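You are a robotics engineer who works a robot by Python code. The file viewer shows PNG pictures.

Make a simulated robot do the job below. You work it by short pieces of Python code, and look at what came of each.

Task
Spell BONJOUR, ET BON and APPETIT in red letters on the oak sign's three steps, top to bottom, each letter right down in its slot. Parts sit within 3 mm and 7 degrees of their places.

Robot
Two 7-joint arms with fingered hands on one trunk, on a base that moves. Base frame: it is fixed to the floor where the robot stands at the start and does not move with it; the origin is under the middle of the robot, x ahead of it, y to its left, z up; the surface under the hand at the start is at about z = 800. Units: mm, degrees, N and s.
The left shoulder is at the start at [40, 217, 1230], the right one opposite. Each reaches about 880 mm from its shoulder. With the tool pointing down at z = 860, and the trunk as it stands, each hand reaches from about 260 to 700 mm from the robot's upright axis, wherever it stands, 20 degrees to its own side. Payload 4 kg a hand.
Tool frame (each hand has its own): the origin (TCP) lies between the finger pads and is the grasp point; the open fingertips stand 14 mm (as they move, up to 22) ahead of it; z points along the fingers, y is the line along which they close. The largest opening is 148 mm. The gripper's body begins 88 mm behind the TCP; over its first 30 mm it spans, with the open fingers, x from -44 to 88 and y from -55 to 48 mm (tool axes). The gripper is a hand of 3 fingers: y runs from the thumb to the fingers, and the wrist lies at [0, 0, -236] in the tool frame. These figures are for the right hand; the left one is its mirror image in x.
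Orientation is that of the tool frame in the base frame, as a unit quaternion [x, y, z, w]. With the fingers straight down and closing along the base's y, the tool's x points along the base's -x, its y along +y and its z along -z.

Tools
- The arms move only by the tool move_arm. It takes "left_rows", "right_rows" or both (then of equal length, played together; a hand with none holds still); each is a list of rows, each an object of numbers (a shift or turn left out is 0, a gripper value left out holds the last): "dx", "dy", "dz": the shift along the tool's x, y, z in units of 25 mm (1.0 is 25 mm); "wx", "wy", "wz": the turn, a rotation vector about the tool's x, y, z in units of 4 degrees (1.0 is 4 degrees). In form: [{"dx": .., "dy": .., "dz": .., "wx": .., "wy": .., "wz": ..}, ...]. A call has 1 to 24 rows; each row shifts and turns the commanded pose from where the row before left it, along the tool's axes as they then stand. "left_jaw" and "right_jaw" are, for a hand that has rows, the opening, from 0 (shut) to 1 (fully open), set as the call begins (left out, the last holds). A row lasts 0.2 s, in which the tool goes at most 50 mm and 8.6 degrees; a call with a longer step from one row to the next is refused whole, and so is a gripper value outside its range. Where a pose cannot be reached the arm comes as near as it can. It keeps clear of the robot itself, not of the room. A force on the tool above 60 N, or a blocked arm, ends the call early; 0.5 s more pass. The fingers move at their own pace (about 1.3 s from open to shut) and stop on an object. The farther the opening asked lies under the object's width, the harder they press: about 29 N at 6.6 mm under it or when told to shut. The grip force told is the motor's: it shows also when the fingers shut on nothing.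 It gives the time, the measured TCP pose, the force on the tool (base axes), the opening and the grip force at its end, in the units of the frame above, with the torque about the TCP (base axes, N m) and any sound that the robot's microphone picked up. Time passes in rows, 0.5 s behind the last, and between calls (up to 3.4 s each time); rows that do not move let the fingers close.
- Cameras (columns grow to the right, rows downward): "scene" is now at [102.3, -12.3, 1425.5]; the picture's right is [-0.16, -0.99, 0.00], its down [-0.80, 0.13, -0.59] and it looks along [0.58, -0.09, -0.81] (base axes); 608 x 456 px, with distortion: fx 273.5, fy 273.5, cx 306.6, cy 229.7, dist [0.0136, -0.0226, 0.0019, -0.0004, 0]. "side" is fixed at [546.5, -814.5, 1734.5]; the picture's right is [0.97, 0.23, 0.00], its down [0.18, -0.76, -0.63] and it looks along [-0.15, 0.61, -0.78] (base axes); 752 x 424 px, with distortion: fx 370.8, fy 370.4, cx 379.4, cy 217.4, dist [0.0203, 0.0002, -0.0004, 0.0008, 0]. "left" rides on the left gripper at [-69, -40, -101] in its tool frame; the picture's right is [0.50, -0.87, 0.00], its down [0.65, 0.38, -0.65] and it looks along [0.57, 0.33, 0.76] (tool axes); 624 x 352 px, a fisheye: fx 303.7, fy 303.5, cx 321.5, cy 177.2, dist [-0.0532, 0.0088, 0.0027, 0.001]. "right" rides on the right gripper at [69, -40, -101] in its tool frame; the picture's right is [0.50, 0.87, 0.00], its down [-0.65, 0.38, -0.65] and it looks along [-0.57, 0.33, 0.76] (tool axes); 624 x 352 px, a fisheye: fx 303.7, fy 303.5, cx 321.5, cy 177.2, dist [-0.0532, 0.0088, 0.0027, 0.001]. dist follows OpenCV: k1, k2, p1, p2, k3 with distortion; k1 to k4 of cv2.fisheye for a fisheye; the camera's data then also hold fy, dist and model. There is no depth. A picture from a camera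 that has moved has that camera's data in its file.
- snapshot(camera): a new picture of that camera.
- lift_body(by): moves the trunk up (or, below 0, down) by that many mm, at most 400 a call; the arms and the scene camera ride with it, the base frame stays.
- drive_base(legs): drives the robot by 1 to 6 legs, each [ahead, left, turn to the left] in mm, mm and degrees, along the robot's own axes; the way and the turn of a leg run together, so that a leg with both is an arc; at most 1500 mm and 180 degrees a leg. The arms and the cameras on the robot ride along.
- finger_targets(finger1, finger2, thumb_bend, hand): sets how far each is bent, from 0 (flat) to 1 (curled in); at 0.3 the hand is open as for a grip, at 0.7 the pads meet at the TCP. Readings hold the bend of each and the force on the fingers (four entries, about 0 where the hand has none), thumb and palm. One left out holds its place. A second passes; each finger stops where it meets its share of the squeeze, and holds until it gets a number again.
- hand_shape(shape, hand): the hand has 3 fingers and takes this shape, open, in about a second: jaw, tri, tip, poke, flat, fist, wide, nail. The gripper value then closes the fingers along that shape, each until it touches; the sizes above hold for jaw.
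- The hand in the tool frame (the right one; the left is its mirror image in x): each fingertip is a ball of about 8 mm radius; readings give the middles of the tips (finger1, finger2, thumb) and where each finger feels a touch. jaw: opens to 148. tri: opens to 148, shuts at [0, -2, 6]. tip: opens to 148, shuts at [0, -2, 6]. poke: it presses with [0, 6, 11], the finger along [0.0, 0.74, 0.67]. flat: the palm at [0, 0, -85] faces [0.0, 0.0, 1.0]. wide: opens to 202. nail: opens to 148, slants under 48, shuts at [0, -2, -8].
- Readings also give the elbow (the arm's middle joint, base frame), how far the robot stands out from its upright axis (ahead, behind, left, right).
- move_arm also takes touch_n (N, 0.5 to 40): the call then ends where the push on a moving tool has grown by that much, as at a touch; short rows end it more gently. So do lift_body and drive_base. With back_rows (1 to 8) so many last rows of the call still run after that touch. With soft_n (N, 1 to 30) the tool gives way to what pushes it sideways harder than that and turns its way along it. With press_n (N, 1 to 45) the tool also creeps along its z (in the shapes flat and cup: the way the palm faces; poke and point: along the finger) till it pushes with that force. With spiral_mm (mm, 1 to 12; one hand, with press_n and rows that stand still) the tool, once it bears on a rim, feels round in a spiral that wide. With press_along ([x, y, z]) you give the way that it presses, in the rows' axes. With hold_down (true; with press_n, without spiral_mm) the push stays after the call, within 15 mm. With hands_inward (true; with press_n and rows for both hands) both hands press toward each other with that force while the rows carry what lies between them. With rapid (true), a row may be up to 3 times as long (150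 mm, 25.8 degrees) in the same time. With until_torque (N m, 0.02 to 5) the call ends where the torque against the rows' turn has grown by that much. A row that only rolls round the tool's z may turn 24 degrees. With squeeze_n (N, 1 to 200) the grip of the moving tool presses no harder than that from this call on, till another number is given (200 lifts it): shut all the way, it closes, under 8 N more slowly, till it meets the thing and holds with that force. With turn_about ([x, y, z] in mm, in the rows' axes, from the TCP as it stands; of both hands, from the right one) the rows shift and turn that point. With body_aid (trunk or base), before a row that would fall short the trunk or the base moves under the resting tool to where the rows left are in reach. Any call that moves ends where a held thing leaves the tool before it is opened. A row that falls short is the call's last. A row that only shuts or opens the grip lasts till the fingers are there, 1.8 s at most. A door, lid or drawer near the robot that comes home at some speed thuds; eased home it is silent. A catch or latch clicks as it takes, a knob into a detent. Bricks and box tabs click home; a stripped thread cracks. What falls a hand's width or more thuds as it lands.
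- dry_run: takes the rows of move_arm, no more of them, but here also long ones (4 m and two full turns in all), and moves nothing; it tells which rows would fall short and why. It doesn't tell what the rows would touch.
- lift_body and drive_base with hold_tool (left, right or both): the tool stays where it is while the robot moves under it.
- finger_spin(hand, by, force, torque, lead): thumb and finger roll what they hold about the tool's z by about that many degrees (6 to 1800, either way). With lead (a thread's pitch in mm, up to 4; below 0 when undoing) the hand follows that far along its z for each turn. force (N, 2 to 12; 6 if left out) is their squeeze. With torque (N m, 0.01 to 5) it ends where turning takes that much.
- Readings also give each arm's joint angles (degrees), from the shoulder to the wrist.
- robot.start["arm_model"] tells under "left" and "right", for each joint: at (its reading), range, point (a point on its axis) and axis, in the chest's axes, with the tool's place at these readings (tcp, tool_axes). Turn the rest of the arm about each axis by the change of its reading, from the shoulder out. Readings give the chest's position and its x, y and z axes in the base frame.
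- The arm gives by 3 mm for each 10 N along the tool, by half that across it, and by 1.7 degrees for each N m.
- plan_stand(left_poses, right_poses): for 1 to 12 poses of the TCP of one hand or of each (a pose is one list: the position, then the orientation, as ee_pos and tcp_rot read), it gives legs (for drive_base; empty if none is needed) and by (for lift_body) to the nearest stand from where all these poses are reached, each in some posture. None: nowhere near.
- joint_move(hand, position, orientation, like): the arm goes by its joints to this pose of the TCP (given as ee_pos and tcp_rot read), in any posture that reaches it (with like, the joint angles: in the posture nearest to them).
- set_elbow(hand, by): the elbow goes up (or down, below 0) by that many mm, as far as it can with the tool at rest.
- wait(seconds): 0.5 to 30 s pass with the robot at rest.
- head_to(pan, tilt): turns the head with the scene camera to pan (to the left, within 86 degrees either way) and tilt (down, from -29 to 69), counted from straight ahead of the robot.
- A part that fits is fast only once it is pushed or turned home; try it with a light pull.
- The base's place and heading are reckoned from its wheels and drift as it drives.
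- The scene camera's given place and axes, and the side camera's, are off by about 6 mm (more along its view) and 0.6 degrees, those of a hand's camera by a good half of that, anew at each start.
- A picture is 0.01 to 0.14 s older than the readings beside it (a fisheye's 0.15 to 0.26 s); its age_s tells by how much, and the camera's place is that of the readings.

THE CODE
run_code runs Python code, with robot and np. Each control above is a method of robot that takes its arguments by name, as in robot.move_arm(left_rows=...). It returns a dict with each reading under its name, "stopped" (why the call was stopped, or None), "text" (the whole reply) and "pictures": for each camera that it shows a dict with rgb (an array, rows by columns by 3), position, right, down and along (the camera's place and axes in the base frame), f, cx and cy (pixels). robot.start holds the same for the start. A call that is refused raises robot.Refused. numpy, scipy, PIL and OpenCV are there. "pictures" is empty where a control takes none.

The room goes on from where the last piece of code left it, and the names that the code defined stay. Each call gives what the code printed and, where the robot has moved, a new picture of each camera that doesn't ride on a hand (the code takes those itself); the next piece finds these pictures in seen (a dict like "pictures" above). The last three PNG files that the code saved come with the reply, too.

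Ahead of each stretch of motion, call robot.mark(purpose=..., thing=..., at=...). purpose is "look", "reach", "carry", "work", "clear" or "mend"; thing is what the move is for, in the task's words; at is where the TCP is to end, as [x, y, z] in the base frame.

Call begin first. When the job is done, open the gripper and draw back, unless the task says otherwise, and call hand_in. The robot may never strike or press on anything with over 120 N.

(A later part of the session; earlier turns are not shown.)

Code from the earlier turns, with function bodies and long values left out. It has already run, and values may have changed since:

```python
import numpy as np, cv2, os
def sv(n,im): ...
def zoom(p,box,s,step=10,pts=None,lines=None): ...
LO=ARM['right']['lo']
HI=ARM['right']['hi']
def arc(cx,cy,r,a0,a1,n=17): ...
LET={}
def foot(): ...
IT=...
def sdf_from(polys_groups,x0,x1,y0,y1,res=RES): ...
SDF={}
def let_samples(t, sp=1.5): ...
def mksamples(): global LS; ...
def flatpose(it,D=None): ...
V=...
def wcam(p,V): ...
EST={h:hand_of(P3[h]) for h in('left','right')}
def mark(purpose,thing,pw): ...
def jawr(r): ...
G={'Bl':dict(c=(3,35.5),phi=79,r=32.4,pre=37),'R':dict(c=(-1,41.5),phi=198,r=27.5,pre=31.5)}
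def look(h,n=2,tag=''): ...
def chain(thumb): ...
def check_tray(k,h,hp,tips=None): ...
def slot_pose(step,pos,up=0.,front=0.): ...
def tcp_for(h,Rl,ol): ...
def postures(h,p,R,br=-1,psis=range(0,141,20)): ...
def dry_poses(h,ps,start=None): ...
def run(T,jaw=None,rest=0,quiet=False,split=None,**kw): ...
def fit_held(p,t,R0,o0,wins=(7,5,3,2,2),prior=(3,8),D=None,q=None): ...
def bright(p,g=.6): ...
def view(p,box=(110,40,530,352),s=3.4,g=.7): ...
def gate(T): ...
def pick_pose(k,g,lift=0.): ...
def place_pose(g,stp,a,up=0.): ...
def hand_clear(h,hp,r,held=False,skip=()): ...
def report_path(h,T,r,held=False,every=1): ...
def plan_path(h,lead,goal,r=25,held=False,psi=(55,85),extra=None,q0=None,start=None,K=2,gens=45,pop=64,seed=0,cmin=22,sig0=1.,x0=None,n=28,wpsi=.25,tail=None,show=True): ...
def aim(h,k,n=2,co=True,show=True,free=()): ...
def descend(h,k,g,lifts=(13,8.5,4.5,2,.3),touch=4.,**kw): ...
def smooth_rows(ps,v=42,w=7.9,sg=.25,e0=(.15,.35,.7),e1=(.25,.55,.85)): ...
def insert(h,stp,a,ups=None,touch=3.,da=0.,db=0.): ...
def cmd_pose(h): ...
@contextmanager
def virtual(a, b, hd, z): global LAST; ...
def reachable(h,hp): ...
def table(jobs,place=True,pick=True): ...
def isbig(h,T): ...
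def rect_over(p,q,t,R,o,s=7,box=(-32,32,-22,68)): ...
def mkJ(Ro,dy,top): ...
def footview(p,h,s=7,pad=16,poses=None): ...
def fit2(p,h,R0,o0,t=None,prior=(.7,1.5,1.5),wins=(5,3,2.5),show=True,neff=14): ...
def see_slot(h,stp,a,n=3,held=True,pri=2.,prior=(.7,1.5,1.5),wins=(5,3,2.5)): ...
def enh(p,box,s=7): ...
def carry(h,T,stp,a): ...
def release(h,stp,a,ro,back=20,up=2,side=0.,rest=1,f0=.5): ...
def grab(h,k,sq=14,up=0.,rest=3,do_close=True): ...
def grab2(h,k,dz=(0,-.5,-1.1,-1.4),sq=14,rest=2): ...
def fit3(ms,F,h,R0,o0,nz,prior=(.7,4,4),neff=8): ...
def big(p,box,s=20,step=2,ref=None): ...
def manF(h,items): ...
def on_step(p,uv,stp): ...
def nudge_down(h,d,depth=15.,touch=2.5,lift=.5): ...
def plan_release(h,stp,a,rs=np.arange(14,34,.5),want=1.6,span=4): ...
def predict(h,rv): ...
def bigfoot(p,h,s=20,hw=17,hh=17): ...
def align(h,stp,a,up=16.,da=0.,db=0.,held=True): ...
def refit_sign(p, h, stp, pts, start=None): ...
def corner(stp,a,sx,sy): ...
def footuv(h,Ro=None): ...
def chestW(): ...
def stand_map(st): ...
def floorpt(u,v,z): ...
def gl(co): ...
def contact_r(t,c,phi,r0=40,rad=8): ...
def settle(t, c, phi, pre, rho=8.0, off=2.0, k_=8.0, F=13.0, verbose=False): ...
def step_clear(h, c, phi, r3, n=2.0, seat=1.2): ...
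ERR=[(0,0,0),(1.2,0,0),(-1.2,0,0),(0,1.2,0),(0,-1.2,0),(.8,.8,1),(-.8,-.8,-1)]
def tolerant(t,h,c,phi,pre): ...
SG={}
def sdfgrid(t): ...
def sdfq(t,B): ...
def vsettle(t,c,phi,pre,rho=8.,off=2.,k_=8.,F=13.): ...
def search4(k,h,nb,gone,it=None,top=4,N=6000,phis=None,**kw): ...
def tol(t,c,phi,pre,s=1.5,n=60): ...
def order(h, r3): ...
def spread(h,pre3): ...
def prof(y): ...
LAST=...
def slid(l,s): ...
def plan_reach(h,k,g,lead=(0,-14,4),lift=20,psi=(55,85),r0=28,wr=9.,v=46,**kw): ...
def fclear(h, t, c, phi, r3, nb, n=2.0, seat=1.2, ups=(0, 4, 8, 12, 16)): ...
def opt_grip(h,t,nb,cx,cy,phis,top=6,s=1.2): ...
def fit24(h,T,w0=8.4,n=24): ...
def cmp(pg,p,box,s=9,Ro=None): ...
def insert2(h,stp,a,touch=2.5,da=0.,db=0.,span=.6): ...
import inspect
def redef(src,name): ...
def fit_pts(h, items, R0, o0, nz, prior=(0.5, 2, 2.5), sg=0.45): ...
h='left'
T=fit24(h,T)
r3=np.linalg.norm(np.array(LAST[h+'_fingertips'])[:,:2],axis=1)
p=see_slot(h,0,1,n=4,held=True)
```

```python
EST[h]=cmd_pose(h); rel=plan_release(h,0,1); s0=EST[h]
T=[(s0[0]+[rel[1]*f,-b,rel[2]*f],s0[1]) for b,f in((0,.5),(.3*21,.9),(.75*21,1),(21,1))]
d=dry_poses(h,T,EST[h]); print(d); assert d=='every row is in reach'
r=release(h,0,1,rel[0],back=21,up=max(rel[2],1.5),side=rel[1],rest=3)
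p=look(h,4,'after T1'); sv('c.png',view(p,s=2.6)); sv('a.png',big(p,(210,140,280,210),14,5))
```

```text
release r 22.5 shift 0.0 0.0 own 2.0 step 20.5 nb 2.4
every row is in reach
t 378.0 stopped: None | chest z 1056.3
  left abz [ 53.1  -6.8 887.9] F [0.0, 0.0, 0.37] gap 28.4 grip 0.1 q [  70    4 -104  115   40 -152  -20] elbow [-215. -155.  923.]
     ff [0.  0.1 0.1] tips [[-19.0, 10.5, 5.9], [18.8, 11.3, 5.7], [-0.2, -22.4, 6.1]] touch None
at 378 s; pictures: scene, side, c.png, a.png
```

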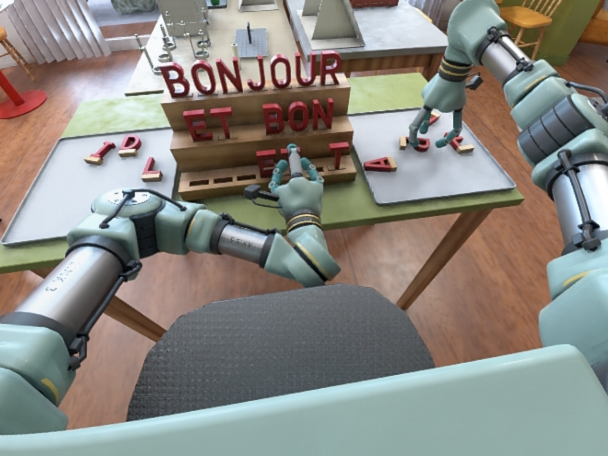

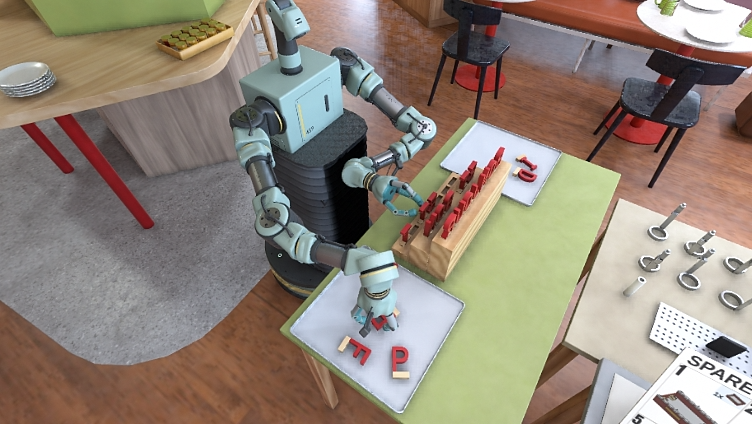

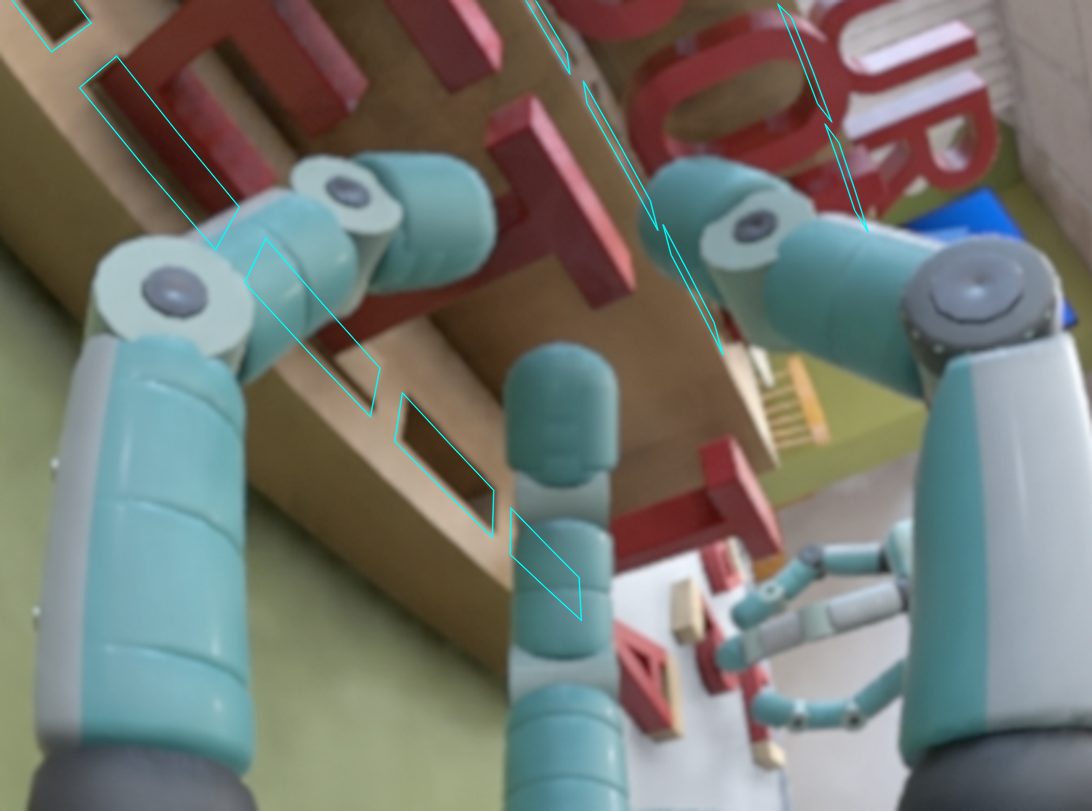

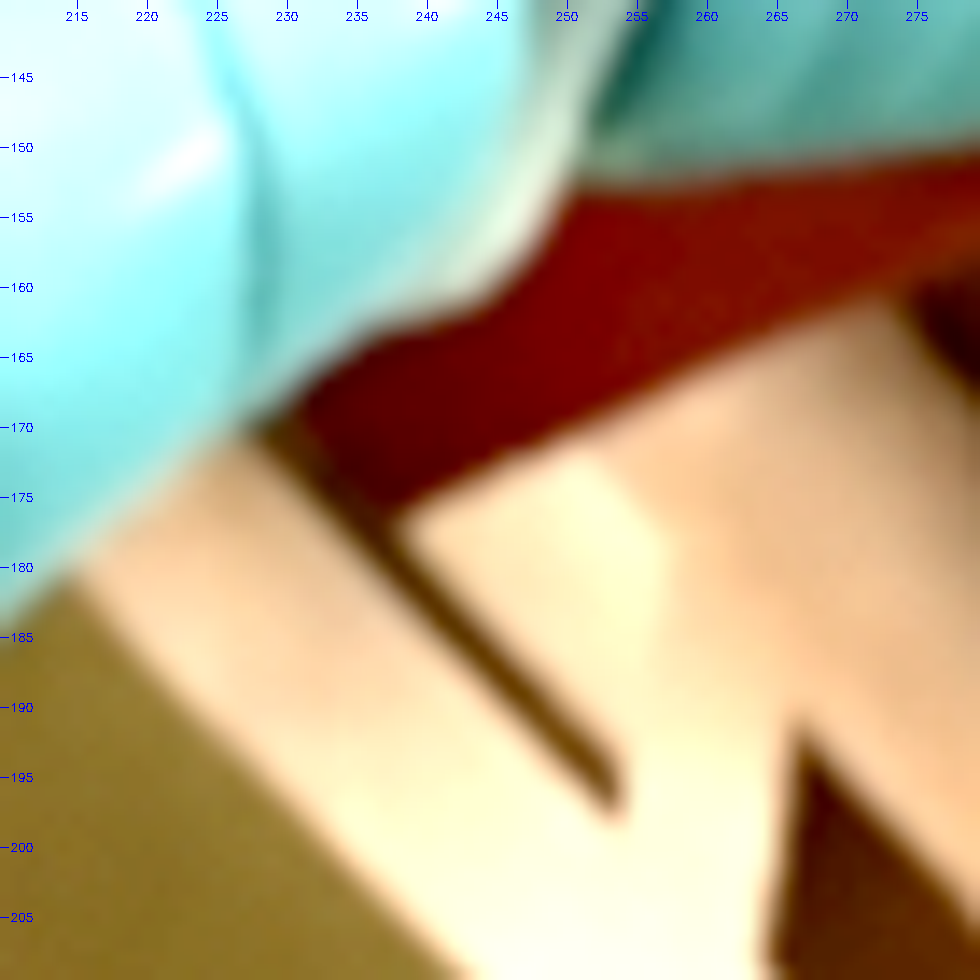

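```python
G['I']=dict(G['T2']); 
print(chestW())
gP=dict(c=(-9,54),phi=188,r=25,pre=32)
for b_ in (-530,-490,-470,-455,-445,-430):
    with virtual(-5,b_,0,1054):
        print(b_,'I',reachable('left',pick_pose('I',G['I'])),'|',reachable('left',pick_pose('I',G['I'],25)),'| Pf',reachable('right',pick_pose('Pf',gP)),'|',reachable('right',pick_pose('Pf',gP,25)))
print(pick_pose('I',G['I'])[0],pick_pose('Pf',gP)[0])
print(LAST['text'][-900:])
```

```text
(array([  -2.89, -530.21, 1056.3 ]), array([[ 0., -1.,  0.],
       [ 1.,  0.,  0.],
       [-0.,  0.,  1.]]))
-530 I -- | -- | Pf -- | --
-490 I -- | -- | Pf -- | --
-470 I -- | -- | Pf psi 15-120 q4 19 q7 -15..-21 | psi 15-120 q4 17 q7 -14..-20
-455 I -- | -- | Pf psi 15-120 q4 36 q7 -2..-15 | psi 15-120 q4 36 q7 1..-14
-445 I -- | -- | Pf psi 15-120 q4 43 q7 5..-13 | psi 15-120 q4 42 q7 10..-12
-430 I psi 15-120 q4 32 q7 -162..-174 | psi 15-120 q4 31 q7 -159..-172 | Pf psi 25-120 q4 51 q7 17..-11 | psi 35-120 q4 51 q7 20..-10
[-402.91  218.38  816.92] [434.4  174.46 816.92]
t_elbow: [449.7, 233.0, 923.0]
right_ee_pos: [446.0, -427.6, 836.8]
right_tcp_rot: [-0.464, 0.886, 0.0, 0.001]
right_wrist_force: [0.1, 1.1, -0.5]
right_mean force: [-0.08, -0.04, 0.09]
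right_torque: [0.0, 0.03, 0.02]
right_finger_gap: 48.5
right_gripper_force: 0.1
right_shape: jaw
right_bend: [0.57, 0.57, 0.57]
right_finger forces: [0.0, 0.0, 0.0, 0.1, 0.1, 0.1]
right_fingertips: [[28.4, 16.5, 6.2], [-27.9, 16.2, 6.2], [-0.3, -31.6, 6.5]]
right_joint angles: [83.3, 37.2, -66.6, 49.1, 117.1, -125.4, -114.4]
right_elbow: [179.9, -334.6, 1034.5]
left joints allow a turn about the tool's z of: [180.0, -200.0]
trunk travel left (down, up): [-226.0, 280.0]
robot x, y, heading: [15.5, 181.3, -22.3]
stands out: [700.0, 276.0, 281.0, 504.0]
chest position: [21.8, 178.3, 1056.3]
chest axes: [[0.9245, -0.3812, -0.0049], [0.3812, 0.9245, 0.0016], [0.0039, -0.0034, 1.0]]
head pan, tilt: [-9.0, 53.9]
at 378 s; pictures: none, as the robot has not moved
```

```python
print(LO,HI)
print([(k_,np.round(v,1).tolist()) for k_,v in V.items() if k_.startswith('stand')])
print(np.round(np.array(LET['I'][0]),1).tolist())
for phi in (90,330,210):
    g=dict(G['I'],phi=phi)
    print('phi',phi,'place',reachable('left',place_pose(g,0,2)),'| back',reachable('left',(place_pose(g,0,2)[0]+[0,-18,0],place_pose(g,0,2)[1])), hand_clear('left',place_pose(g,0,2),13))
    for a_,b_ in ((-5,-455),(-5,-445),(-5,-435),(-5,-420),(-25,-445),(-45,-445)):
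        with virtual(a_,b_,0,1054):
            print('  ',a_,b_,'I',reachable('left',pick_pose('I',g)),'| Pf',reachable('right',pick_pose('Pf',gP)))
```

```text
[ -66.  -23. -147.    2. -164. -164. -172.] [170. 147. 147. 144. 164. 164. 172.]
[('stand0', [515.5, -19.7, -21.3]), ('stand1', [510.4, -26.2, -22.2]), ('stand2', [511.7, -24.5, -22.2])]
[[-13.0, 0.0], [13.0, 0.0], [13.0, 9.0], [4.5, 9.0], [4.5, 51.0], [13.0, 51.0], [13.0, 60.0], [-13.0, 60.0], [-13.0, 51.0], [-4.5, 51.0], [-4.5, 9.0], [-13.0, 9.0]]
phi 90 place psi 70-120 q4 102 q7 -46..10 | back psi 70-120 q4 105 q7 -42..19 (8.0, '@T1')
   -5 -455 I -- | Pf psi 15-120 q4 36 q7 -2..-15
   -5 -445 I -- | Pf psi 15-120 q4 43 q7 5..-13
   -5 -435 I psi 15-120 q4 26 q7 -166..-175 | Pf psi 15-120 q4 48 q7 13..-12
   -5 -420 I psi 15-120 q4 40 q7 -154..-171 | Pf psi 35-120 q4 55 q7 21..-9
   -25 -445 I psi 15-120 q4 19 q7 -170..-176 | Pf psi 15-120 q4 37 q7 -2..-17
   -45 -445 I psi 15-120 q4 27 q7 -162..-171 | Pf psi 15-120 q4 30 q7 -11..-21
phi 330 place psi 70-120 q4 102 q7 -166..-109 | back psi 70-120 q4 105 q7 -162..-100 (8.0, '@T1')
   -5 -455 I -- | Pf psi 15-120 q4 36 q7 -2..-15
   -5 -445 I -- | Pf psi 15-120 q4 43 q7 5..-13
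   -5 -435 I psi 15-120 q4 26 q7 73..64 | Pf psi 15-120 q4 48 q7 13..-12
   -5 -420 I psi 15-120 q4 40 q7 85..68 | Pf psi 35-120 q4 55 q7 21..-9
   -25 -445 I psi 15-120 q4 19 q7 69..63 | Pf psi 15-120 q4 37 q7 -2..-17
   -45 -445 I psi 15-120 q4 27 q7 77..68 | Pf psi 15-120 q4 30 q7 -11..-21
phi 210 place psi 70-120 q4 102 q7 73..130 | back psi 70-120 q4 105 q7 77..139 (-26.0, 'table')
   -5 -455 I -- | Pf psi 15-120 q4 36 q7 -2..-15
   -5 -445 I -- | Pf psi 15-120 q4 43 q7 5..-13
   -5 -435 I psi 15-120 q4 26 q7 -46..-55 | Pf psi 15-120 q4 48 q7 13..-12
   -5 -420 I psi 15-120 q4 40 q7 -34..-51 | Pf psi 35-120 q4 55 q7 21..-9
   -25 -445 I psi 15-120 q4 19 q7 -50..-56 | Pf psi 15-120 q4 37 q7 -2..-17
   -45 -445 I psi 15-120 q4 27 q7 -42..-51 | Pf psi 15-120 q4 30 q7 -11..-21
at 378 s; pictures: none, as the robot has not moved
```

```python
h='left'; k='I'; g=G['I']; DRV=112.
EST[h]=s0=cmd_pose(h); gp=pick_pose(k,g,42); gp=(gp[0]-[0,DRV,0],gp[1])
postures(h,*gp,psis=(20,40,60,80))
pl=plan_path(h,[(s0[0]+[-4,-12,6],s0[1])],gp,r=24,psi=(40,70),K=3,wr=9.,gens=90,cmin=26)
for f in(1,1.05,1.1,1.2,1.3,1.45):
    T=smooth_rows(pl['ps'],v=min(46*f,49),w=9*f,e0=(.4,.8),e1=(.2,.45,.8))
    if len(T)<=24: break
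Q=report_path(h,T,24,every=3); print(len(T),min(hand_clear(h,hp,24) for hp in T[1:]),np.minimum(Q-LO,HI-Q).min(0).round(),np.abs(np.diff(Q,axis=0)).max().round()); print(dry_poses(h,T,EST[h]))
```

```text
psi 20 [  76.   23.  -15.   41.   87. -154. -146.] margin 10.0 clear (111, 91)
  psi 40 [  79.   28.  -35.   41.  100. -144. -147.] margin 20.0 clear (123, 91)
  psi 60 [  84.   32.  -57.   41.  112. -132. -151.] margin 21.0 clear (136, 91)
  psi 80 [  91.   35.  -80.   41.  123. -120. -156.] margin 16.0 clear (147, 91)
cost 24.2 {'rows': 12.4, 'len': 7.1, 'joints': 3.1, 'col': 1.4, 'bend': 0.1} psi 64 extra 0 q [  85   33  -61   41  114 -130 -151] x [-84 -26 105 -24  -6   7 -12 -21  17  -1   3  -5   4 -17   3   1  -1  -1]
0 [ 41 -18 892] z [ 0.03  1.   -0.03] [  68    6 -101  120   42 -155  -21] psi 82 arm (4, 43) hand (17.3, '@E1') err 0
3 [-57 -31 888] z [ 0.06  0.9  -0.43] [  71   23  -86  139   69 -148  -32] psi 78 arm (36, 80) hand (35.1, '@E1') err 0
6 [-175  -30  879] z [ 0.04  0.63 -0.78] [  77   44  -72  135   91 -120  -61] psi 77 arm (146, 96) hand (41.3, 'sign') err 0
9 [-287   14  872] z [ 0.05  0.24 -0.97] [  80   51  -66  103  117 -117  -93] psi 74 arm (164, 90) hand (52.1, 'table') err 1
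12 [-380   90  861] z [ 0.04  0.03 -1.  ] [  83   39  -62   56  120 -130 -138] psi 66 arm (145, 95) hand (44.0, 'table') err 1
14 [-403  106  859] z [ 0.  0. -1.] [  85   33  -61   42  114 -131 -151] psi 63 arm (138, 93) hand (37.8, 'I') err 1
15 (22.0, '@E1') [85. 29. 46.  3. 40.  9. 21.] 17.0
every row is in reach
at 378 s; pictures: scene, side
```

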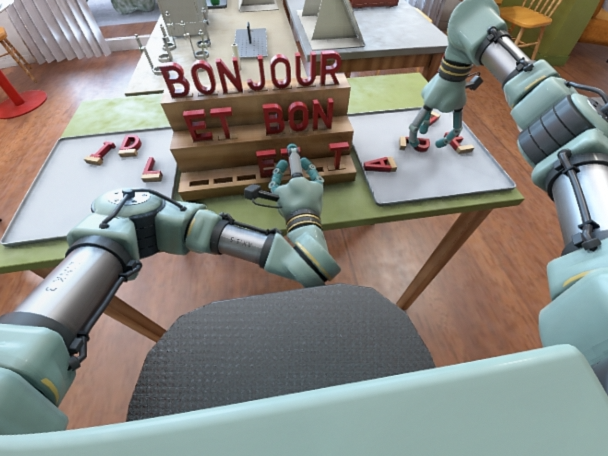

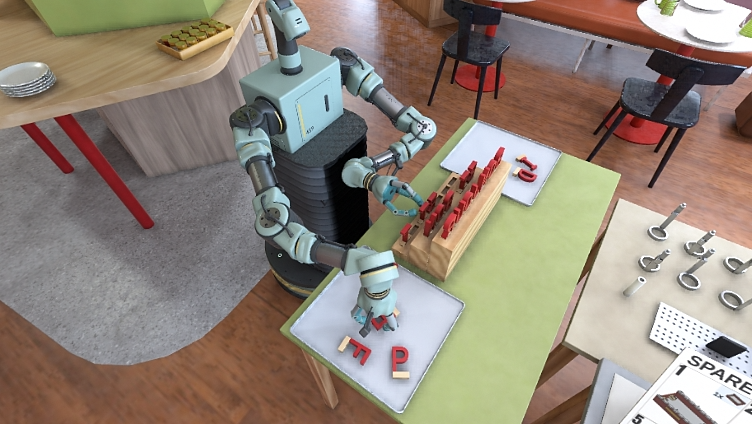

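```python
gate({h:T}); mark('reach','letter I',T[-1][0]); run({h:T},jaw={h:jawr(24)},rest=0,**(dict(rapid=True) if isbig(h,T) else {}))
h='right'; k='P2'; g=G[k]; EST[h]=cmd_pose(h)
print(contact_r('P',g['c'],g['phi'],r0=[32,33.5,28]))
p=aim(h,k)
print(check_tray(k,h,pick_pose(k,g)))
Rl,ol=flatpose(IT[k])
sv('b.png',rect_over(p,wcam(p,V),'P',Rl,ol,9)); sv('a.png',zoom(bright(p,.75),(100,0,560,352),2,0))
```

```text
t 382.4 stopped: None | chest z 1056.1
  left abz [-404.3  106.3  858.7] F [0.3, -0.6, 0.2] gap 31.0 grip 0.0 q [  85   33  -61   42  114 -130 -151] elbow [-400. -173. 1048.]
     ff [0.1 0.  0. ] tips [[-20.9, 12.5, 6.4], [19.8, 11.3, 5.8], [-0.5, -23.8, 5.8]] touch None
[(28.0, [-27.8, 42.1], 30.7), (29.5, [17.3, 21.1], -3.1), (23.9, [9.7, 66.8], 60.0)]
 aim [('Pf', 51, 0.28), ('P2', 174, 0.28), ('A', 77, 0.13)] 
   pic [ 1.2 -0.  -0.5  0.  -0.5 -0. ] sd [0.3 0.4 0.1] off plan [ 0.7 -0.7 -1. ] [ 0.3  0.  -0.2] letter moved {'P2': array([-0.5, -0.1, -0.3])}
(array([8.6, 2.5, 3.3]), [[13.4, 75.0, -5.6], [19.0, 18.9, -5.6], [-31.4, 41.4, -5.9]])
at 382 s; pictures: scene, side, b.png, a.png
```

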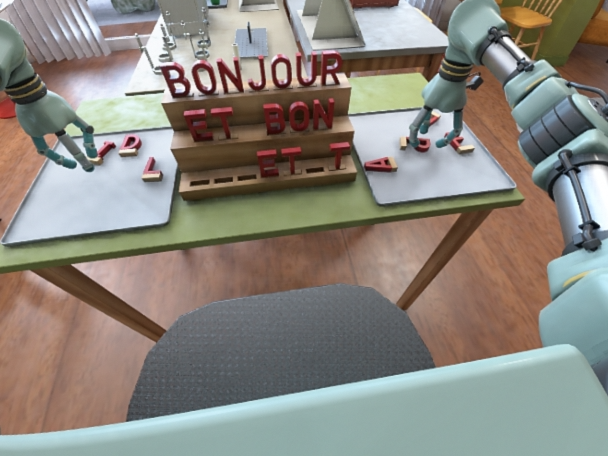

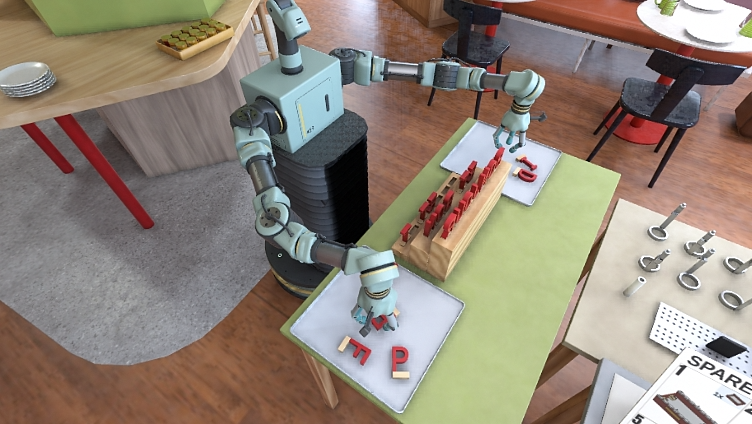

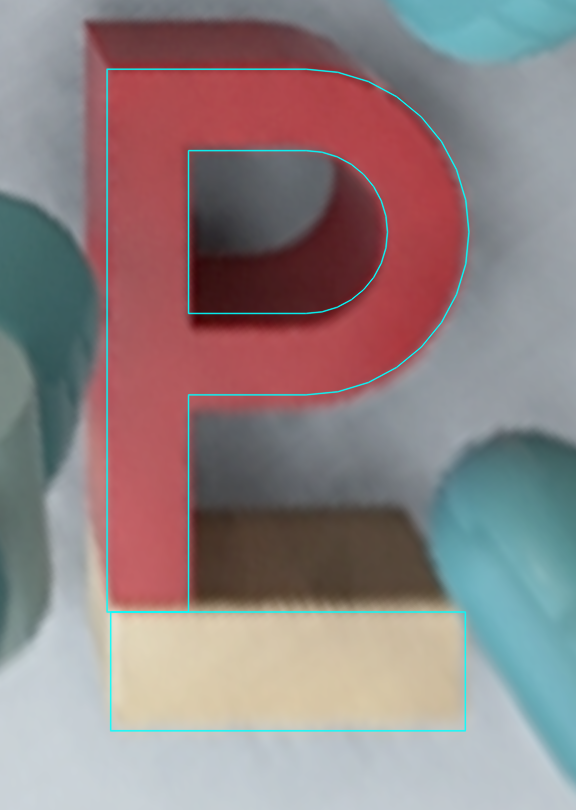

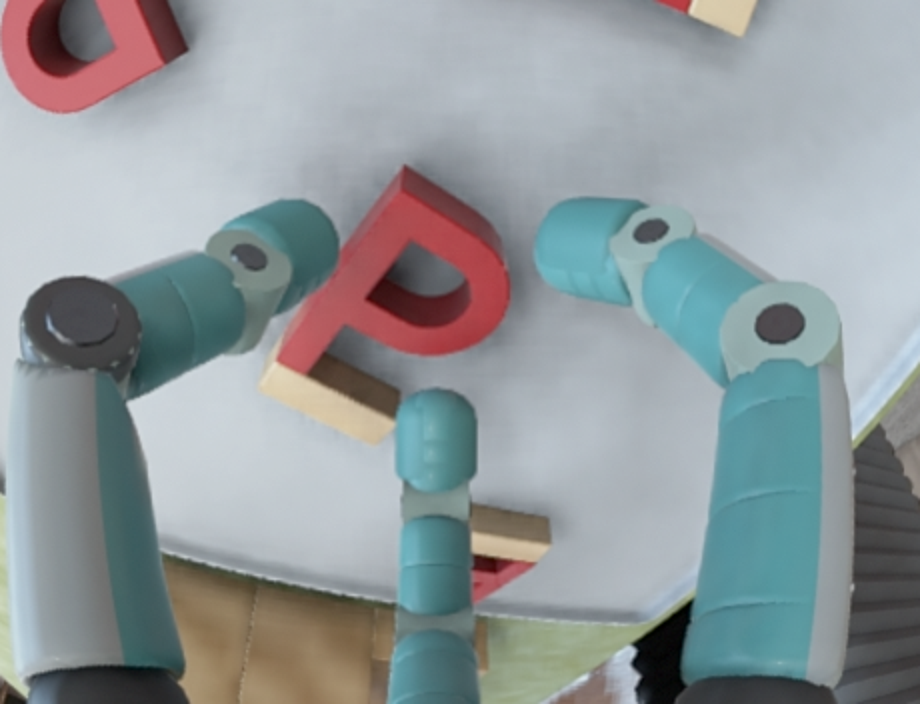

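```python
print([np.round(np.array(a),1).tolist() for a in LET['P']])
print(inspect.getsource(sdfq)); 
import re
cands=[n for n,v in globals().items() if callable(v) and not n.startswith('_') and hasattr(v,'__code__')]
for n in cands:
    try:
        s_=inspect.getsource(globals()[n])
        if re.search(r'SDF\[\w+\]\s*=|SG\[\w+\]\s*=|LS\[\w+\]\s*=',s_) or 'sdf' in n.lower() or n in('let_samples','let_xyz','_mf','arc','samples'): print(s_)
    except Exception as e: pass
print(type(SDF['P']),type(SG),type(LS),list(LS)[:3] if isinstance(LS,dict) else None)
```

```text
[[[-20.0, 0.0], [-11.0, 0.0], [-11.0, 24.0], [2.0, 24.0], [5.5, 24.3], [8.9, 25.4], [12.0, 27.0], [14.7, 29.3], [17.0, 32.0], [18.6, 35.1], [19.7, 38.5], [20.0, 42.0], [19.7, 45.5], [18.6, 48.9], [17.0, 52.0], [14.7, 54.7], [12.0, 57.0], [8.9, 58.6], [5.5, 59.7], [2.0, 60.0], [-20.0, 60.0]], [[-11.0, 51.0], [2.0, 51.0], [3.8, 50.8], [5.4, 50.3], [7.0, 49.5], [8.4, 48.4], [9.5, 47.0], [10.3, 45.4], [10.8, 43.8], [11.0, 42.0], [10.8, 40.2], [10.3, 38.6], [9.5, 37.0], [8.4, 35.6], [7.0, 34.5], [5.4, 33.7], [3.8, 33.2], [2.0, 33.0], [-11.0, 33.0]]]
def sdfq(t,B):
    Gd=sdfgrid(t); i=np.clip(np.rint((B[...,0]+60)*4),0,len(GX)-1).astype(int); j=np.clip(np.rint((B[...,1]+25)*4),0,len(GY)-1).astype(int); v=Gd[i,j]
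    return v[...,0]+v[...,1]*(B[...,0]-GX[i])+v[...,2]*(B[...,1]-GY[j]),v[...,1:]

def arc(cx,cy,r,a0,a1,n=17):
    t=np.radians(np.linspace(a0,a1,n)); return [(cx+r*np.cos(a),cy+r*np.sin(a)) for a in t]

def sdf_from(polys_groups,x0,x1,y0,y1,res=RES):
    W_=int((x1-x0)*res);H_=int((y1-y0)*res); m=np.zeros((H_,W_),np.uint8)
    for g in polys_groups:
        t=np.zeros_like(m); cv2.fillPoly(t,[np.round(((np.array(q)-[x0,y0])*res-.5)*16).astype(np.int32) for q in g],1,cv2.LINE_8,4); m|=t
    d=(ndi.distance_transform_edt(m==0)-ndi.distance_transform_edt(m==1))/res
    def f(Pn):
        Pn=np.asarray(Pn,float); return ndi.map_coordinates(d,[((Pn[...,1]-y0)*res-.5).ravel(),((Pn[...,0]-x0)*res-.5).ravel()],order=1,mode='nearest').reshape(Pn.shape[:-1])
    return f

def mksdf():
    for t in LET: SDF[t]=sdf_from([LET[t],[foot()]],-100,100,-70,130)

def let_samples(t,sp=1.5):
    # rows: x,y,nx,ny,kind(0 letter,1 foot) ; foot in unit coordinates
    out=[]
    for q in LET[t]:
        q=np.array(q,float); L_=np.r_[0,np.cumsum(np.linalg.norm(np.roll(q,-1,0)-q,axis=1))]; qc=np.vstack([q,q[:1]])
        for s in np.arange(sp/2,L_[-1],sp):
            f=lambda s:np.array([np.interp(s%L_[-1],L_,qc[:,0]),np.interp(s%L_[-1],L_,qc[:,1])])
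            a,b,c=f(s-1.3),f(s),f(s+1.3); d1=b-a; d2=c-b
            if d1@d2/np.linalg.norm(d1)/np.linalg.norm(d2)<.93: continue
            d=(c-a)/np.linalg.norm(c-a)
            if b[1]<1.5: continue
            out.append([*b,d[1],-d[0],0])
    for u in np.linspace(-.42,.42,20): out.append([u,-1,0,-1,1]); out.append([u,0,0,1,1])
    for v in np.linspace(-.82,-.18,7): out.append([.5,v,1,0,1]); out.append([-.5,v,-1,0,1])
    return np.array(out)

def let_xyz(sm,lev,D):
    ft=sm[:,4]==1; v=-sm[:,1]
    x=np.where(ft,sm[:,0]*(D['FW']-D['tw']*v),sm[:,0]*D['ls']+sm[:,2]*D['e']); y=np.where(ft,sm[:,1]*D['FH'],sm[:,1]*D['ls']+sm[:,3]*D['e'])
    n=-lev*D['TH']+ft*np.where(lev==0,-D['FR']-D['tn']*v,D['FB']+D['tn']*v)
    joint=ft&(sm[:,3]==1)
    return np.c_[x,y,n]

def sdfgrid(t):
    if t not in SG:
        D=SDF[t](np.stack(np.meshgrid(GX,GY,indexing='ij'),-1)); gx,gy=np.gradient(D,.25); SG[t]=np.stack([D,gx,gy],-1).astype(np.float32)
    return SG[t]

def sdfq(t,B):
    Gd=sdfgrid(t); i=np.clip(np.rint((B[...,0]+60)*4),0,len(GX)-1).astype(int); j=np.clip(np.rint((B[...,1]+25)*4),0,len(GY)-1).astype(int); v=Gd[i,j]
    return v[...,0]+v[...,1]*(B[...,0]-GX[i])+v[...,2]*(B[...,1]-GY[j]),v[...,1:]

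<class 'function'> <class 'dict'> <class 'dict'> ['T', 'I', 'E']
at 382 s; pictures: none, as the robot has not moved
```

```python
def mkP(yb,xr=20.,xl=-20.,w=9.):
    r=(60-yb)/2; cy=(60+yb)/2; cx=xr-r
    return [[(xl,0),(xl+w,0),(xl+w,yb)]+arc(cx,cy,r,-90,90)+[(xl,60)],[(xl+w,60-w)]+arc(cx,cy,r-w,90,-90)+[(xl+w,yb+w)]]
P_OLD=LET['P']; q=wcam(p,V); Rl,ol=flatpose(IT['P2'])
def tryP(yb,xr=20.,xl=-20.):
    LET['P']=mkP(yb,xr,xl); LS['P']=let_samples('P')
    R,o,m,r_=fit_held(p,'P',Rl,ol,wins=(5,3,2.5,2),prior=(.2,.2),q=q); red=m['sm'][:,4]==0
    return (yb,xr,xl,len(r_),np.sqrt(np.mean(np.minimum(r_[red]**2,1))).round(3),np.sqrt(np.mean(np.minimum(r_[~red]**2,1))).round(3),(Rl.T@(o-ol)).round(2)),R,o
print(np.allclose(LS['P'],let_samples('P')))
for yb in (24,23,22.5,22,21.5,21): print(tryP(yb)[0])
for xr,xl in ((19.5,-19.5),(19.5,-20),(20.3,-20),(19,-19)): print(tryP(22.,xr,xl)[0])
```

```text
True
(24, 20.0, -20.0, 188, np.float64(0.656), np.float64(0.351), array([ 0.05, -0.  ,  0.09]))
(23, 20.0, -20.0, 190, np.float64(0.509), np.float64(0.348), array([-0.02,  0.18,  0.31]))
(22.5, 20.0, -20.0, 187, np.float64(0.406), np.float64(0.338), array([0.05, 0.11, 0.14]))
(22, 20.0, -20.0, 191, np.float64(0.456), np.float64(0.35), array([0.07, 0.19, 0.1 ]))
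(21.5, 20.0, -20.0, 192, np.float64(0.59), np.float64(0.363), array([0.03, 0.32, 0.19]))
(21, 20.0, -20.0, 189, np.float64(0.639), np.float64(0.352), array([0.05, 0.25, 0.14]))
(22.0, 19.5, -19.5, 184, np.float64(0.523), np.float64(0.332), array([-1.19,  2.37,  2.57]))
(22.0, 19.5, -20, 188, np.float64(0.501), np.float64(0.359), array([-0.24,  1.1 ,  1.13]))
(22.0, 20.3, -20, 188, np.float64(0.429), np.float64(0.353), array([ 0.16, -0.13, -0.25]))
(22.0, 19, -19, 183, np.float64(0.612), np.float64(0.307), array([-2.23,  4.13,  4.54]))
at 382 s; pictures: none, as the robot has not moved
```

```python
print(tryP(22.3,20.2)[0]); SDF['P']=sdf_from([LET['P'],[foot()]],-100,100,-70,130); SG.pop('P',None)
p=aim(h,k,free=('Pf',)); Rl,ol=flatpose(IT[k])
sv('b.png',rect_over(p,wcam(p,V),'P',Rl,ol,9))
print('P2 with E right, none left')
opt_grip('right','P',(None,'E'),np.arange(-12,8.1,2),np.arange(40,58.1,2),range(178,216,4),top=12)
```

```text
(22.3, 20.2, -20.0, 191, np.float64(0.431), np.float64(0.338), array([ 0.07,  0.02, -0.01]))
 aim [('Pf', 91, 0.18), ('P2', 205, 0.29), ('A', 77, 0.13)] 
   pic [-0.   0.2 -0.7  0.1 -0.2 -0.1] sd [0.7 0.4 0.3] off plan [-0.2  0.6  0.1] [-0.2 -0.1  0.2] letter moved {'P2': array([-0.1,  0.4,  0.3]), 'Pf': array([-1. , -1. , -1.2])}
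P2 with E right, none left
0.7 [ -8.  48. 194.] [-8.8 48.6] 194.7 [17.4 35.7 17.8] [12. 17. 12.] step 2.9 1.2 nb [30.   0.6 26.2] 0.6 rot 1.2
0.6 [ -6.  48. 190.] [-7.1 48.1] 192.6 [19.4 34.4 18.4] [10. 16. 12.] step 2.1 0.9 nb [30.   0.9 23.6] 0.6 rot 2.6
0.4 [ -2.  44. 190.] [-2.9 44.4] 192.7 [23.4 28.8 22.2] [11. 16. 12.] step 2.6 0.4 nb [30.   0.6 18.6] 0.5 rot 2.7
0.3 [  0.  44. 190.] [ 0.4 44.3] 186.9 [26.  27.5 22.3] [12. 12. 10.] step 0.7 -0.5 nb [30.   0.9 12.9] 0.7 rot 4.4
0.2 [  0.  44. 186.] [ 0.  44.5] 187.9 [25.8 27.7 22.3] [12. 13. 10.] step 1.1 -0.8 nb [30.   0.7 13.7] 0.7 rot 1.9
0.0 [  2.  42. 190.] [ 2.4 42.3] 185.9 [28.  24.8 23.5] [12. 12.  9.] step 0.4 -0.7 nb [30.   1.   9.7] 0.8 rot 6.0
-0.3 [ -6.  44. 202.] [-6.2 45.7] 195.1 [20.1 31.8 20.8] [12. 17. 12.] step 3.0 1.4 nb [30.   0.6 23.1] 0.5 rot 9.4
-0.5 [  0.  42. 198.] [ 0.8 42.7] 188.3 [26.7 25.9 23.7] [12. 12.  9.] step 1.0 -0.5 nb [30.   0.8 12.5] 0.7 rot 12.2
-0.5 [  6.  42. 182.] [ 6.7 41.8] 179.9 [31.6 21.9 20.9] [15. 12. 12.] step 0.1 -0.4 nb [30.   1.   2.9] -0.6 rot 2.1
-0.5 [  2.  42. 194.] [ 2.8 42.3] 185.4 [28.2 24.4 23.2] [13. 12. 10.] step 0.6 -0.8 nb [30.   1.   9.2] 0.8 rot 10.2
-0.6 [  4.  42. 186.] [ 4.2 42.2] 183.4 [29.7 23.5 22.5] [12. 12. 11.] step 0.4 0.4 nb [30.   1.   6.8] -0.6 rot 2.6
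-0.7 [  4.  42. 182.] [ 4.  42.3] 183.5 [29.6 23.8 22.5] [12. 12. 10.] step 0.3 -1.2 nb [30.   1.   7.1] -0.6 rot 3.7
at 382 s; pictures: b.png
```

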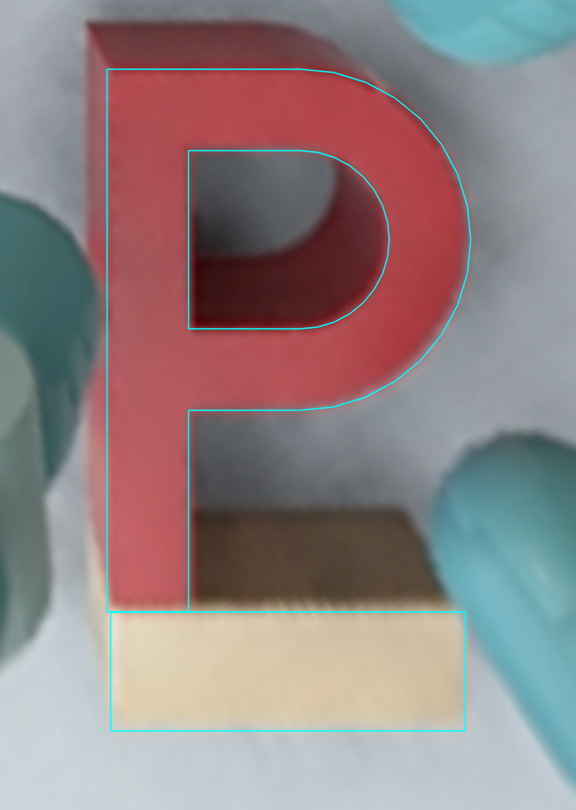

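```python
print(chain(False))
```

```text
(array([ 0.  ,  2.68,  5.35,  8.03, 11.38, 15.72, 17.78, 20.51, 23.93, 27.52]), array([ 0.  ,  2.97,  5.95,  8.92, 12.63, 17.46, 23.1 , 30.62, 40.02, 49.88]), array([ 8.2,  8.8,  9.3,  9.7, 10. , 10.3,  9.8,  9.5,  9.5, 11.5]))
at 382 s; pictures: none, as the robot has not moved
```

```python
import time
def opt2(h,t,nb,cx,cy,phis,top=10,s=1.2,n=2.5,soft=3.,ymin=12,N=400,camok=None):
    C=np.array([(x,y,ph) for x in cx for y in cy for ph in phis],float); pre=[]; rs=np.arange(60,5,-.5)
    for i in range(3):
        a=np.radians(C[:,2]+120*i); v=sdfq(t,C[:,None,:2]+rs[None,:,None]*np.c_[np.cos(a),np.sin(a)][:,None])[0]; v[:,:]=np.where((C[:,1,None]+rs*np.sin(a)[:,None])<ymin-3,99,v); j=np.argmax(v<8,1); pre.append(np.where((v<8).any(1)&(C[:,1]+rs[j]*np.sin(a)>ymin),rs[j]+1.5,np.nan))
    pre=np.array(pre).T; ok=~np.isnan(pre).any(1); C,pre=C[ok],pre[ok]
    c,a,r,f,Cn,bad=vsettle(t,C[:,:2],C[:,2],pre+1.5); sl=np.linalg.norm(c-C[:,:2],axis=1); ro=np.abs(a-C[:,2]); ok=(sl<1.8)&(ro<2.5)&(f.min(1)>5)&~bad; C,pre=C[ok],pre[ok]; c,a,r=c[ok],a[ok],r[ok]; print(len(C),'stable')
    f0=np.array([fclear(h,t,c[j],a[j],r[j],nb,n=n) for j in range(len(C))]); s0=np.minimum(f0[:,:,0].min(1)+soft,f0[:,:,1].min(1)); o=np.argsort(-s0)[:N]; C,pre=C[o],pre[o]
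    res=[vsettle(t,C[:,:2]+e[:2],C[:,2]+e[2],pre+1.5) for e in np.array(ERR,float)*[s/1.2,s/1.2,1]]; out=[]
    for j in range(len(C)):
        if min(r_[3][j].min() for r_ in res)<3: continue
        fc=np.array([fclear(h,t,r_[0][j],r_[1][j],r_[2][j],nb,n=n) for r_ in res]); rot=max(abs(r_[1][j]-C[j,2]) for r_ in res); sl=max(np.linalg.norm(r_[0][j]-C[j,:2]) for r_ in res)
        out.append((min(fc[:,:,0].min()+soft,fc[:,:,1].min(),4)+.15*min(fc[0,:,0].min(),3)-.12*rot-.1*sl,C[j],res[0][0][j].round(1),res[0][1][j].round(1),res[0][2][j].round(1),res[0][3][j].round(0),'step',fc[0,:,0].min(),fc[:,:,0].min(),'nb',fc[0,:,1],fc[:,:,1].min(),'rot',round(rot,1),'sl',round(sl,1),any(r_[5][j] for r_ in res)))
    out.sort(key=lambda x:-x[0]); kept=[]
    for x in out:
        if any(np.linalg.norm(x[1][:2]-y[1][:2])<4.1 and abs(x[1][2]-y[1][2])<7 for y in kept): continue
        kept.append(x); print(round(x[0],1),*x[1:])
        if len(kept)>=top: break
    return kept
t0=time.time()
_=opt2('right','P',(None,'E'),np.arange(-24,12.1,2),np.arange(18,66.1,2),range(60,252,4)); print(time.time()-t0)
```

```text
424 stable
0.7 [ 0. 44. 68.] [ 0.  44.4] 67.5 [22.1 25.6 27.5] [11. 13. 14.] step 1.1 -0.3 nb [13.7 30.   1.2] 1.0 rot 2.3 sl 1.5 False
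0.7 [  0.  44. 188.] [ 0.  44.4] 187.5 [25.6 27.5 22.1] [13. 14. 11.] step 1.1 -0.3 nb [30.   1.2 13.5] 1.0 rot 2.3 sl 1.5 False
0.7 [ 6. 40. 60.] [ 6.5 40.2] 61.1 [22.5 31.4 20.7] [11. 15. 12.] step 0.0 -1.8 nb [ 3.7 30.   1.5] 1.2 rot 2.2 sl 2.1 False
0.5 [-4. 46. 72.] [-4.9 46.6] 72.9 [20.  21.4 31.8] [12. 11. 16.] step 2.7 0.4 nb [21.3 30.   0.7] 0.6 rot 2.5 sl 2.2 False
0.5 [ -4.  46. 192.] [-4.9 46.6] 192.9 [21.4 31.8 20. ] [11. 16. 12.] step 2.7 0.4 nb [30.   0.7 21.2] 0.6 rot 2.5 sl 2.2 False
-0.4 [-8. 48. 76.] [-8.7 48.8] 73.8 [17.6 17.6 35.9] [12. 11. 16.] step 2.5 1.2 nb [26.  30.   1.1] -0.1 rot 3.6 sl 2.1 False
-0.4 [ -8.  48. 196.] [-8.7 48.8] 193.8 [17.6 35.9 17.6] [11. 16. 12.] step 2.5 1.2 nb [30.   1.1 25.9] -0.1 rot 3.6 sl 2.1 False
-0.5 [  6.  40. 180.] [ 6.5 40.2] 181.1 [31.4 20.7 22.5] [15. 12. 11.] step 0.0 -1.8 nb [30.   1.5  3. ] 0.0 rot 2.2 sl 2.1 False
-0.6 [-10.  52. 192.] [-11.   52.4] 192.9 [15.2 40.1 13.9] [10. 16. 12.] step 2.4 0.7 nb [30.   1.  28.7] -0.5 rot 2.4 sl 2.2 False
-0.6 [-10.  52.  72.] [-11.   52.4] 72.9 [13.9 15.2 40.1] [12. 10. 16.] step 2.4 0.7 nb [28.9 30.   1. ] -0.5 rot 2.4 sl 2.2 False
17.68631911277771
at 382 s; pictures: none, as the robot has not moved
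```

```python
G['P2']=g=dict(c=(-1.5,44.8),phi=189,r=25,pre=32)
cr=contact_r('P',g['c'],g['phi'],r0=[40,40,40]); print(cr)
pre=[c_[0]+2.7 for c_ in cr]; print(pre)
tol('P',g['c'],g['phi'],pre,s=1.2)
c,a,r,f,Cn,bad=vsettle('P',np.array([g['c']]),np.array([g['phi']]),np.array([pre])); print(c,a,r,f)
for n_ in (1,2,3): print(n_,fclear(h,'P',c[0],a[0],r[0],(None,'E'),n=n_).tolist())
table([('right','P2',g['c'],g['phi'],0,-1)])
print(hand_clear(h,place_pose(g,0,-1),np.array(order(h,r[0])))); postures(h,*place_pose(g,0,-1),psis=(60,70,80,90,100,110))
```

```text
[(26.7, [-27.9, 40.6], 28.6), (31.4, [18.3, 20.4], -3.3), (24.2, [7.2, 67.4], 60.6)]
[29.4, 34.1, 26.9]
P (-1.5, 44.8) 189 bad 0 slide 1.2 rot 4.4 fmin 9.3 end [-1.7 45.4] +- [1.1 0.7] 189.1 +- 1.7 r [24.2 29.1 21.4]
[[-1.79 45.29]] [189.85] [[24.05 29.05 21.55]] [[12.09 14.47 10.91]]
1 [[30.5, 30.0, -2.6], [1.8, 0.2, -3.1], [58.5, 16.5, -2.4]]
2 [[30.6, 30.0, -2.6], [1.8, 0.6, -3.1], [58.5, 16.6, -2.4]]
3 [[30.7, 30.0, -2.6], [1.9, 1.1, -3.1], [58.5, 16.7, -2.4]]
  r P2 189 (0, -1) | pick psi 15-120 q4 48 q7 -112..-136 | place psi 50-120 q4 111 q7 -172..-82 | back psi 50-90 q
(-0.5, 'sign')
  psi 60 [  51.    6.  -85.  111.    3. -122. -161.] margin 11.0 clear (11, 21)
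  psi 70 [  58.    6.  -92.  111.   14. -131. -148.] margin 24.0 clear (21, 21)
  psi 80 [  66.    5. -100.  111.   26. -139. -134.] margin 25.0 clear (32, 21)
  psi 90 [  72.    4. -108.  111.   39. -146. -119.] margin 18.0 clear (35, 21)
  psi 100 [  79.    1. -115.  111.   52. -152. -105.] margin 12.0 clear (35, 21)
  psi 110 [  85.   -2. -122.  111.   63. -156.  -92.] margin 8.0 clear (35, 21)
at 382 s; pictures: none, as the robot has not moved
```

```python
mark('reach','letter P',pick_pose(k,g,2.3)[0])
spread(h,order(h,(29.2,33.8,26.8)))
print(check_tray(k,h,pick_pose(k,g,2.3)))
assert check_tray(k,h,pick_pose(k,g,2.3))[0].min()>2
r=descend(h,k,g,lifts=(13,8.5,5,2.6))
if not r['stopped']:
    p=grab2(h,k,dz=(-.1,-.2,-.3,-.4),sq=13)
```

```text
t 383.2 stopped: None | chest z 1056.1
  right abz [397.3  91.  836. ] F [0.11, 0.11, 0.14] gap 36.4 grip 0.0 q [  83   37  -66   49  117 -125 -114] elbow [ 413. -190. 1035.]
     ff [0. 0. 0.] tips [[25.0, 15.0, 6.2], [-28.4, 16.7, 5.4], [0.1, -29.5, 6.0]] touch None
(array([4.6, 1.3, 2.6]), [[9.4, 71.8, -3.3], [19.4, 19.4, -2.5], [-30.7, 40.3, -3.1]])
Traceback (most recent call last):
  File "code306", line 4, in <module>
    assert check_tray(k,h,pick_pose(k,g,2.3))[0].min()>2
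           ^^^^^^^^^^^^^^^^^^^^^^^^^^^^^^^^^^^^^^^^^^^^^
AssertionError
at 383 s; pictures: scene, side
```

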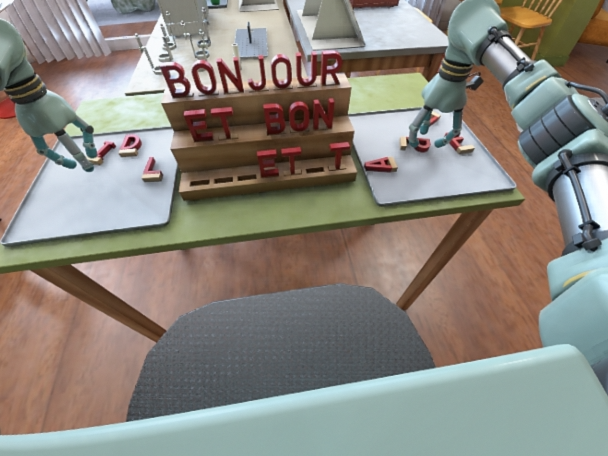

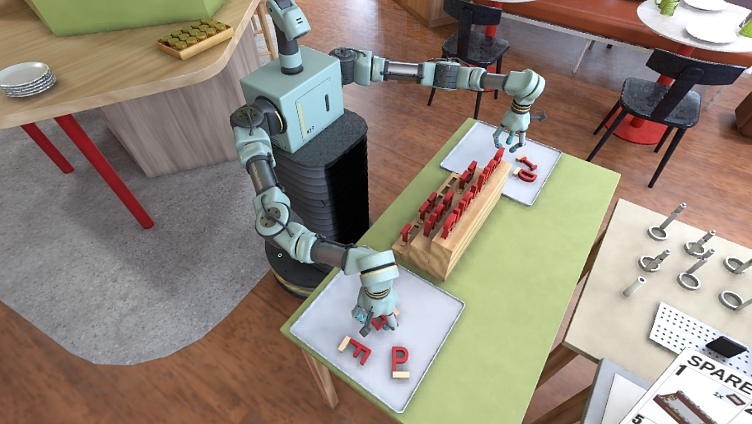

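```python
g2=dict(g,c=(-1.3,43.4))
print(check_tray(k,h,pick_pose(k,g2,2.3)))
assert check_tray(k,h,pick_pose(k,g2,2.3))[0].min()>2
r=descend(h,k,g2,lifts=(13,8.5,5,2.5))
if not r['stopped']:
    p=grab2(h,k,dz=(-.1,-.2,-.3,-.4),sq=13)
```

```text
(array([3.3, 2.5, 2.4]), [[9.6, 70.4, -3.3], [19.6, 18.0, -2.5], [-30.5, 38.9, -3.1]])
t 384.5 stopped: None | chest z 1056.1
  right abz [394.3  93.2 820.7] F [0.6, 0.2, 0.3] gap 36.4 grip 0.1 q [  81   37  -66   49  115 -123 -119] elbow [ 407. -191. 1025.]
     ff [0.  0.1 0. ] tips [[25.0, 15.0, 6.2], [-28.4, 16.7, 5.4], [0.1, -29.5, 6.0]] touch None
t 386.6 stopped: None | chest z 1056.1
  right abz [395.   95.  819.1] F [0.44, 0.26, 0.38] gap 35.2 grip 13.0 q [  81   36  -66   48  115 -123 -119] elbow [ 406. -188. 1020.]
     ff [10.2 11.8 10.3] tips [[18.8, 11.0, 5.0], [-23.9, 13.7, 4.9], [0.1, -23.3, 4.8]] touch [[14.7, 10.5, 5.5], [-19.5, 11.2, 5.1], [-1.4, -19.0, 4.7]]
 grab P2 [('Pf', 84), ('A', 60)] hand off plan [ 0.   0.6 -0.4]
   shift in closing [ 0.6 -1.1  0. ] [ 0.   0.  -1.9]
 fit2 red 110 pts 0.23 px bias -0.0/-0.1 foot [('bot', -0.0), ('bot', 0.1), ('top', -0.2), ('top', 0.2), ('L', -0.1), ('R', 0.0)] moved [ 0.5  0.2 -0.2] [-0.1 -0.  -0.4]
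   TCP in letter [-3.5 44.4  2.4] tips in letter [[3.7, 65.0, -2.8], [14.6, 23.6, -2.3], [-26.3, 40.0, -2.5]] bend [0.62, 0.59, 0.61]
at 387 s; pictures: scene, side, b.png
```

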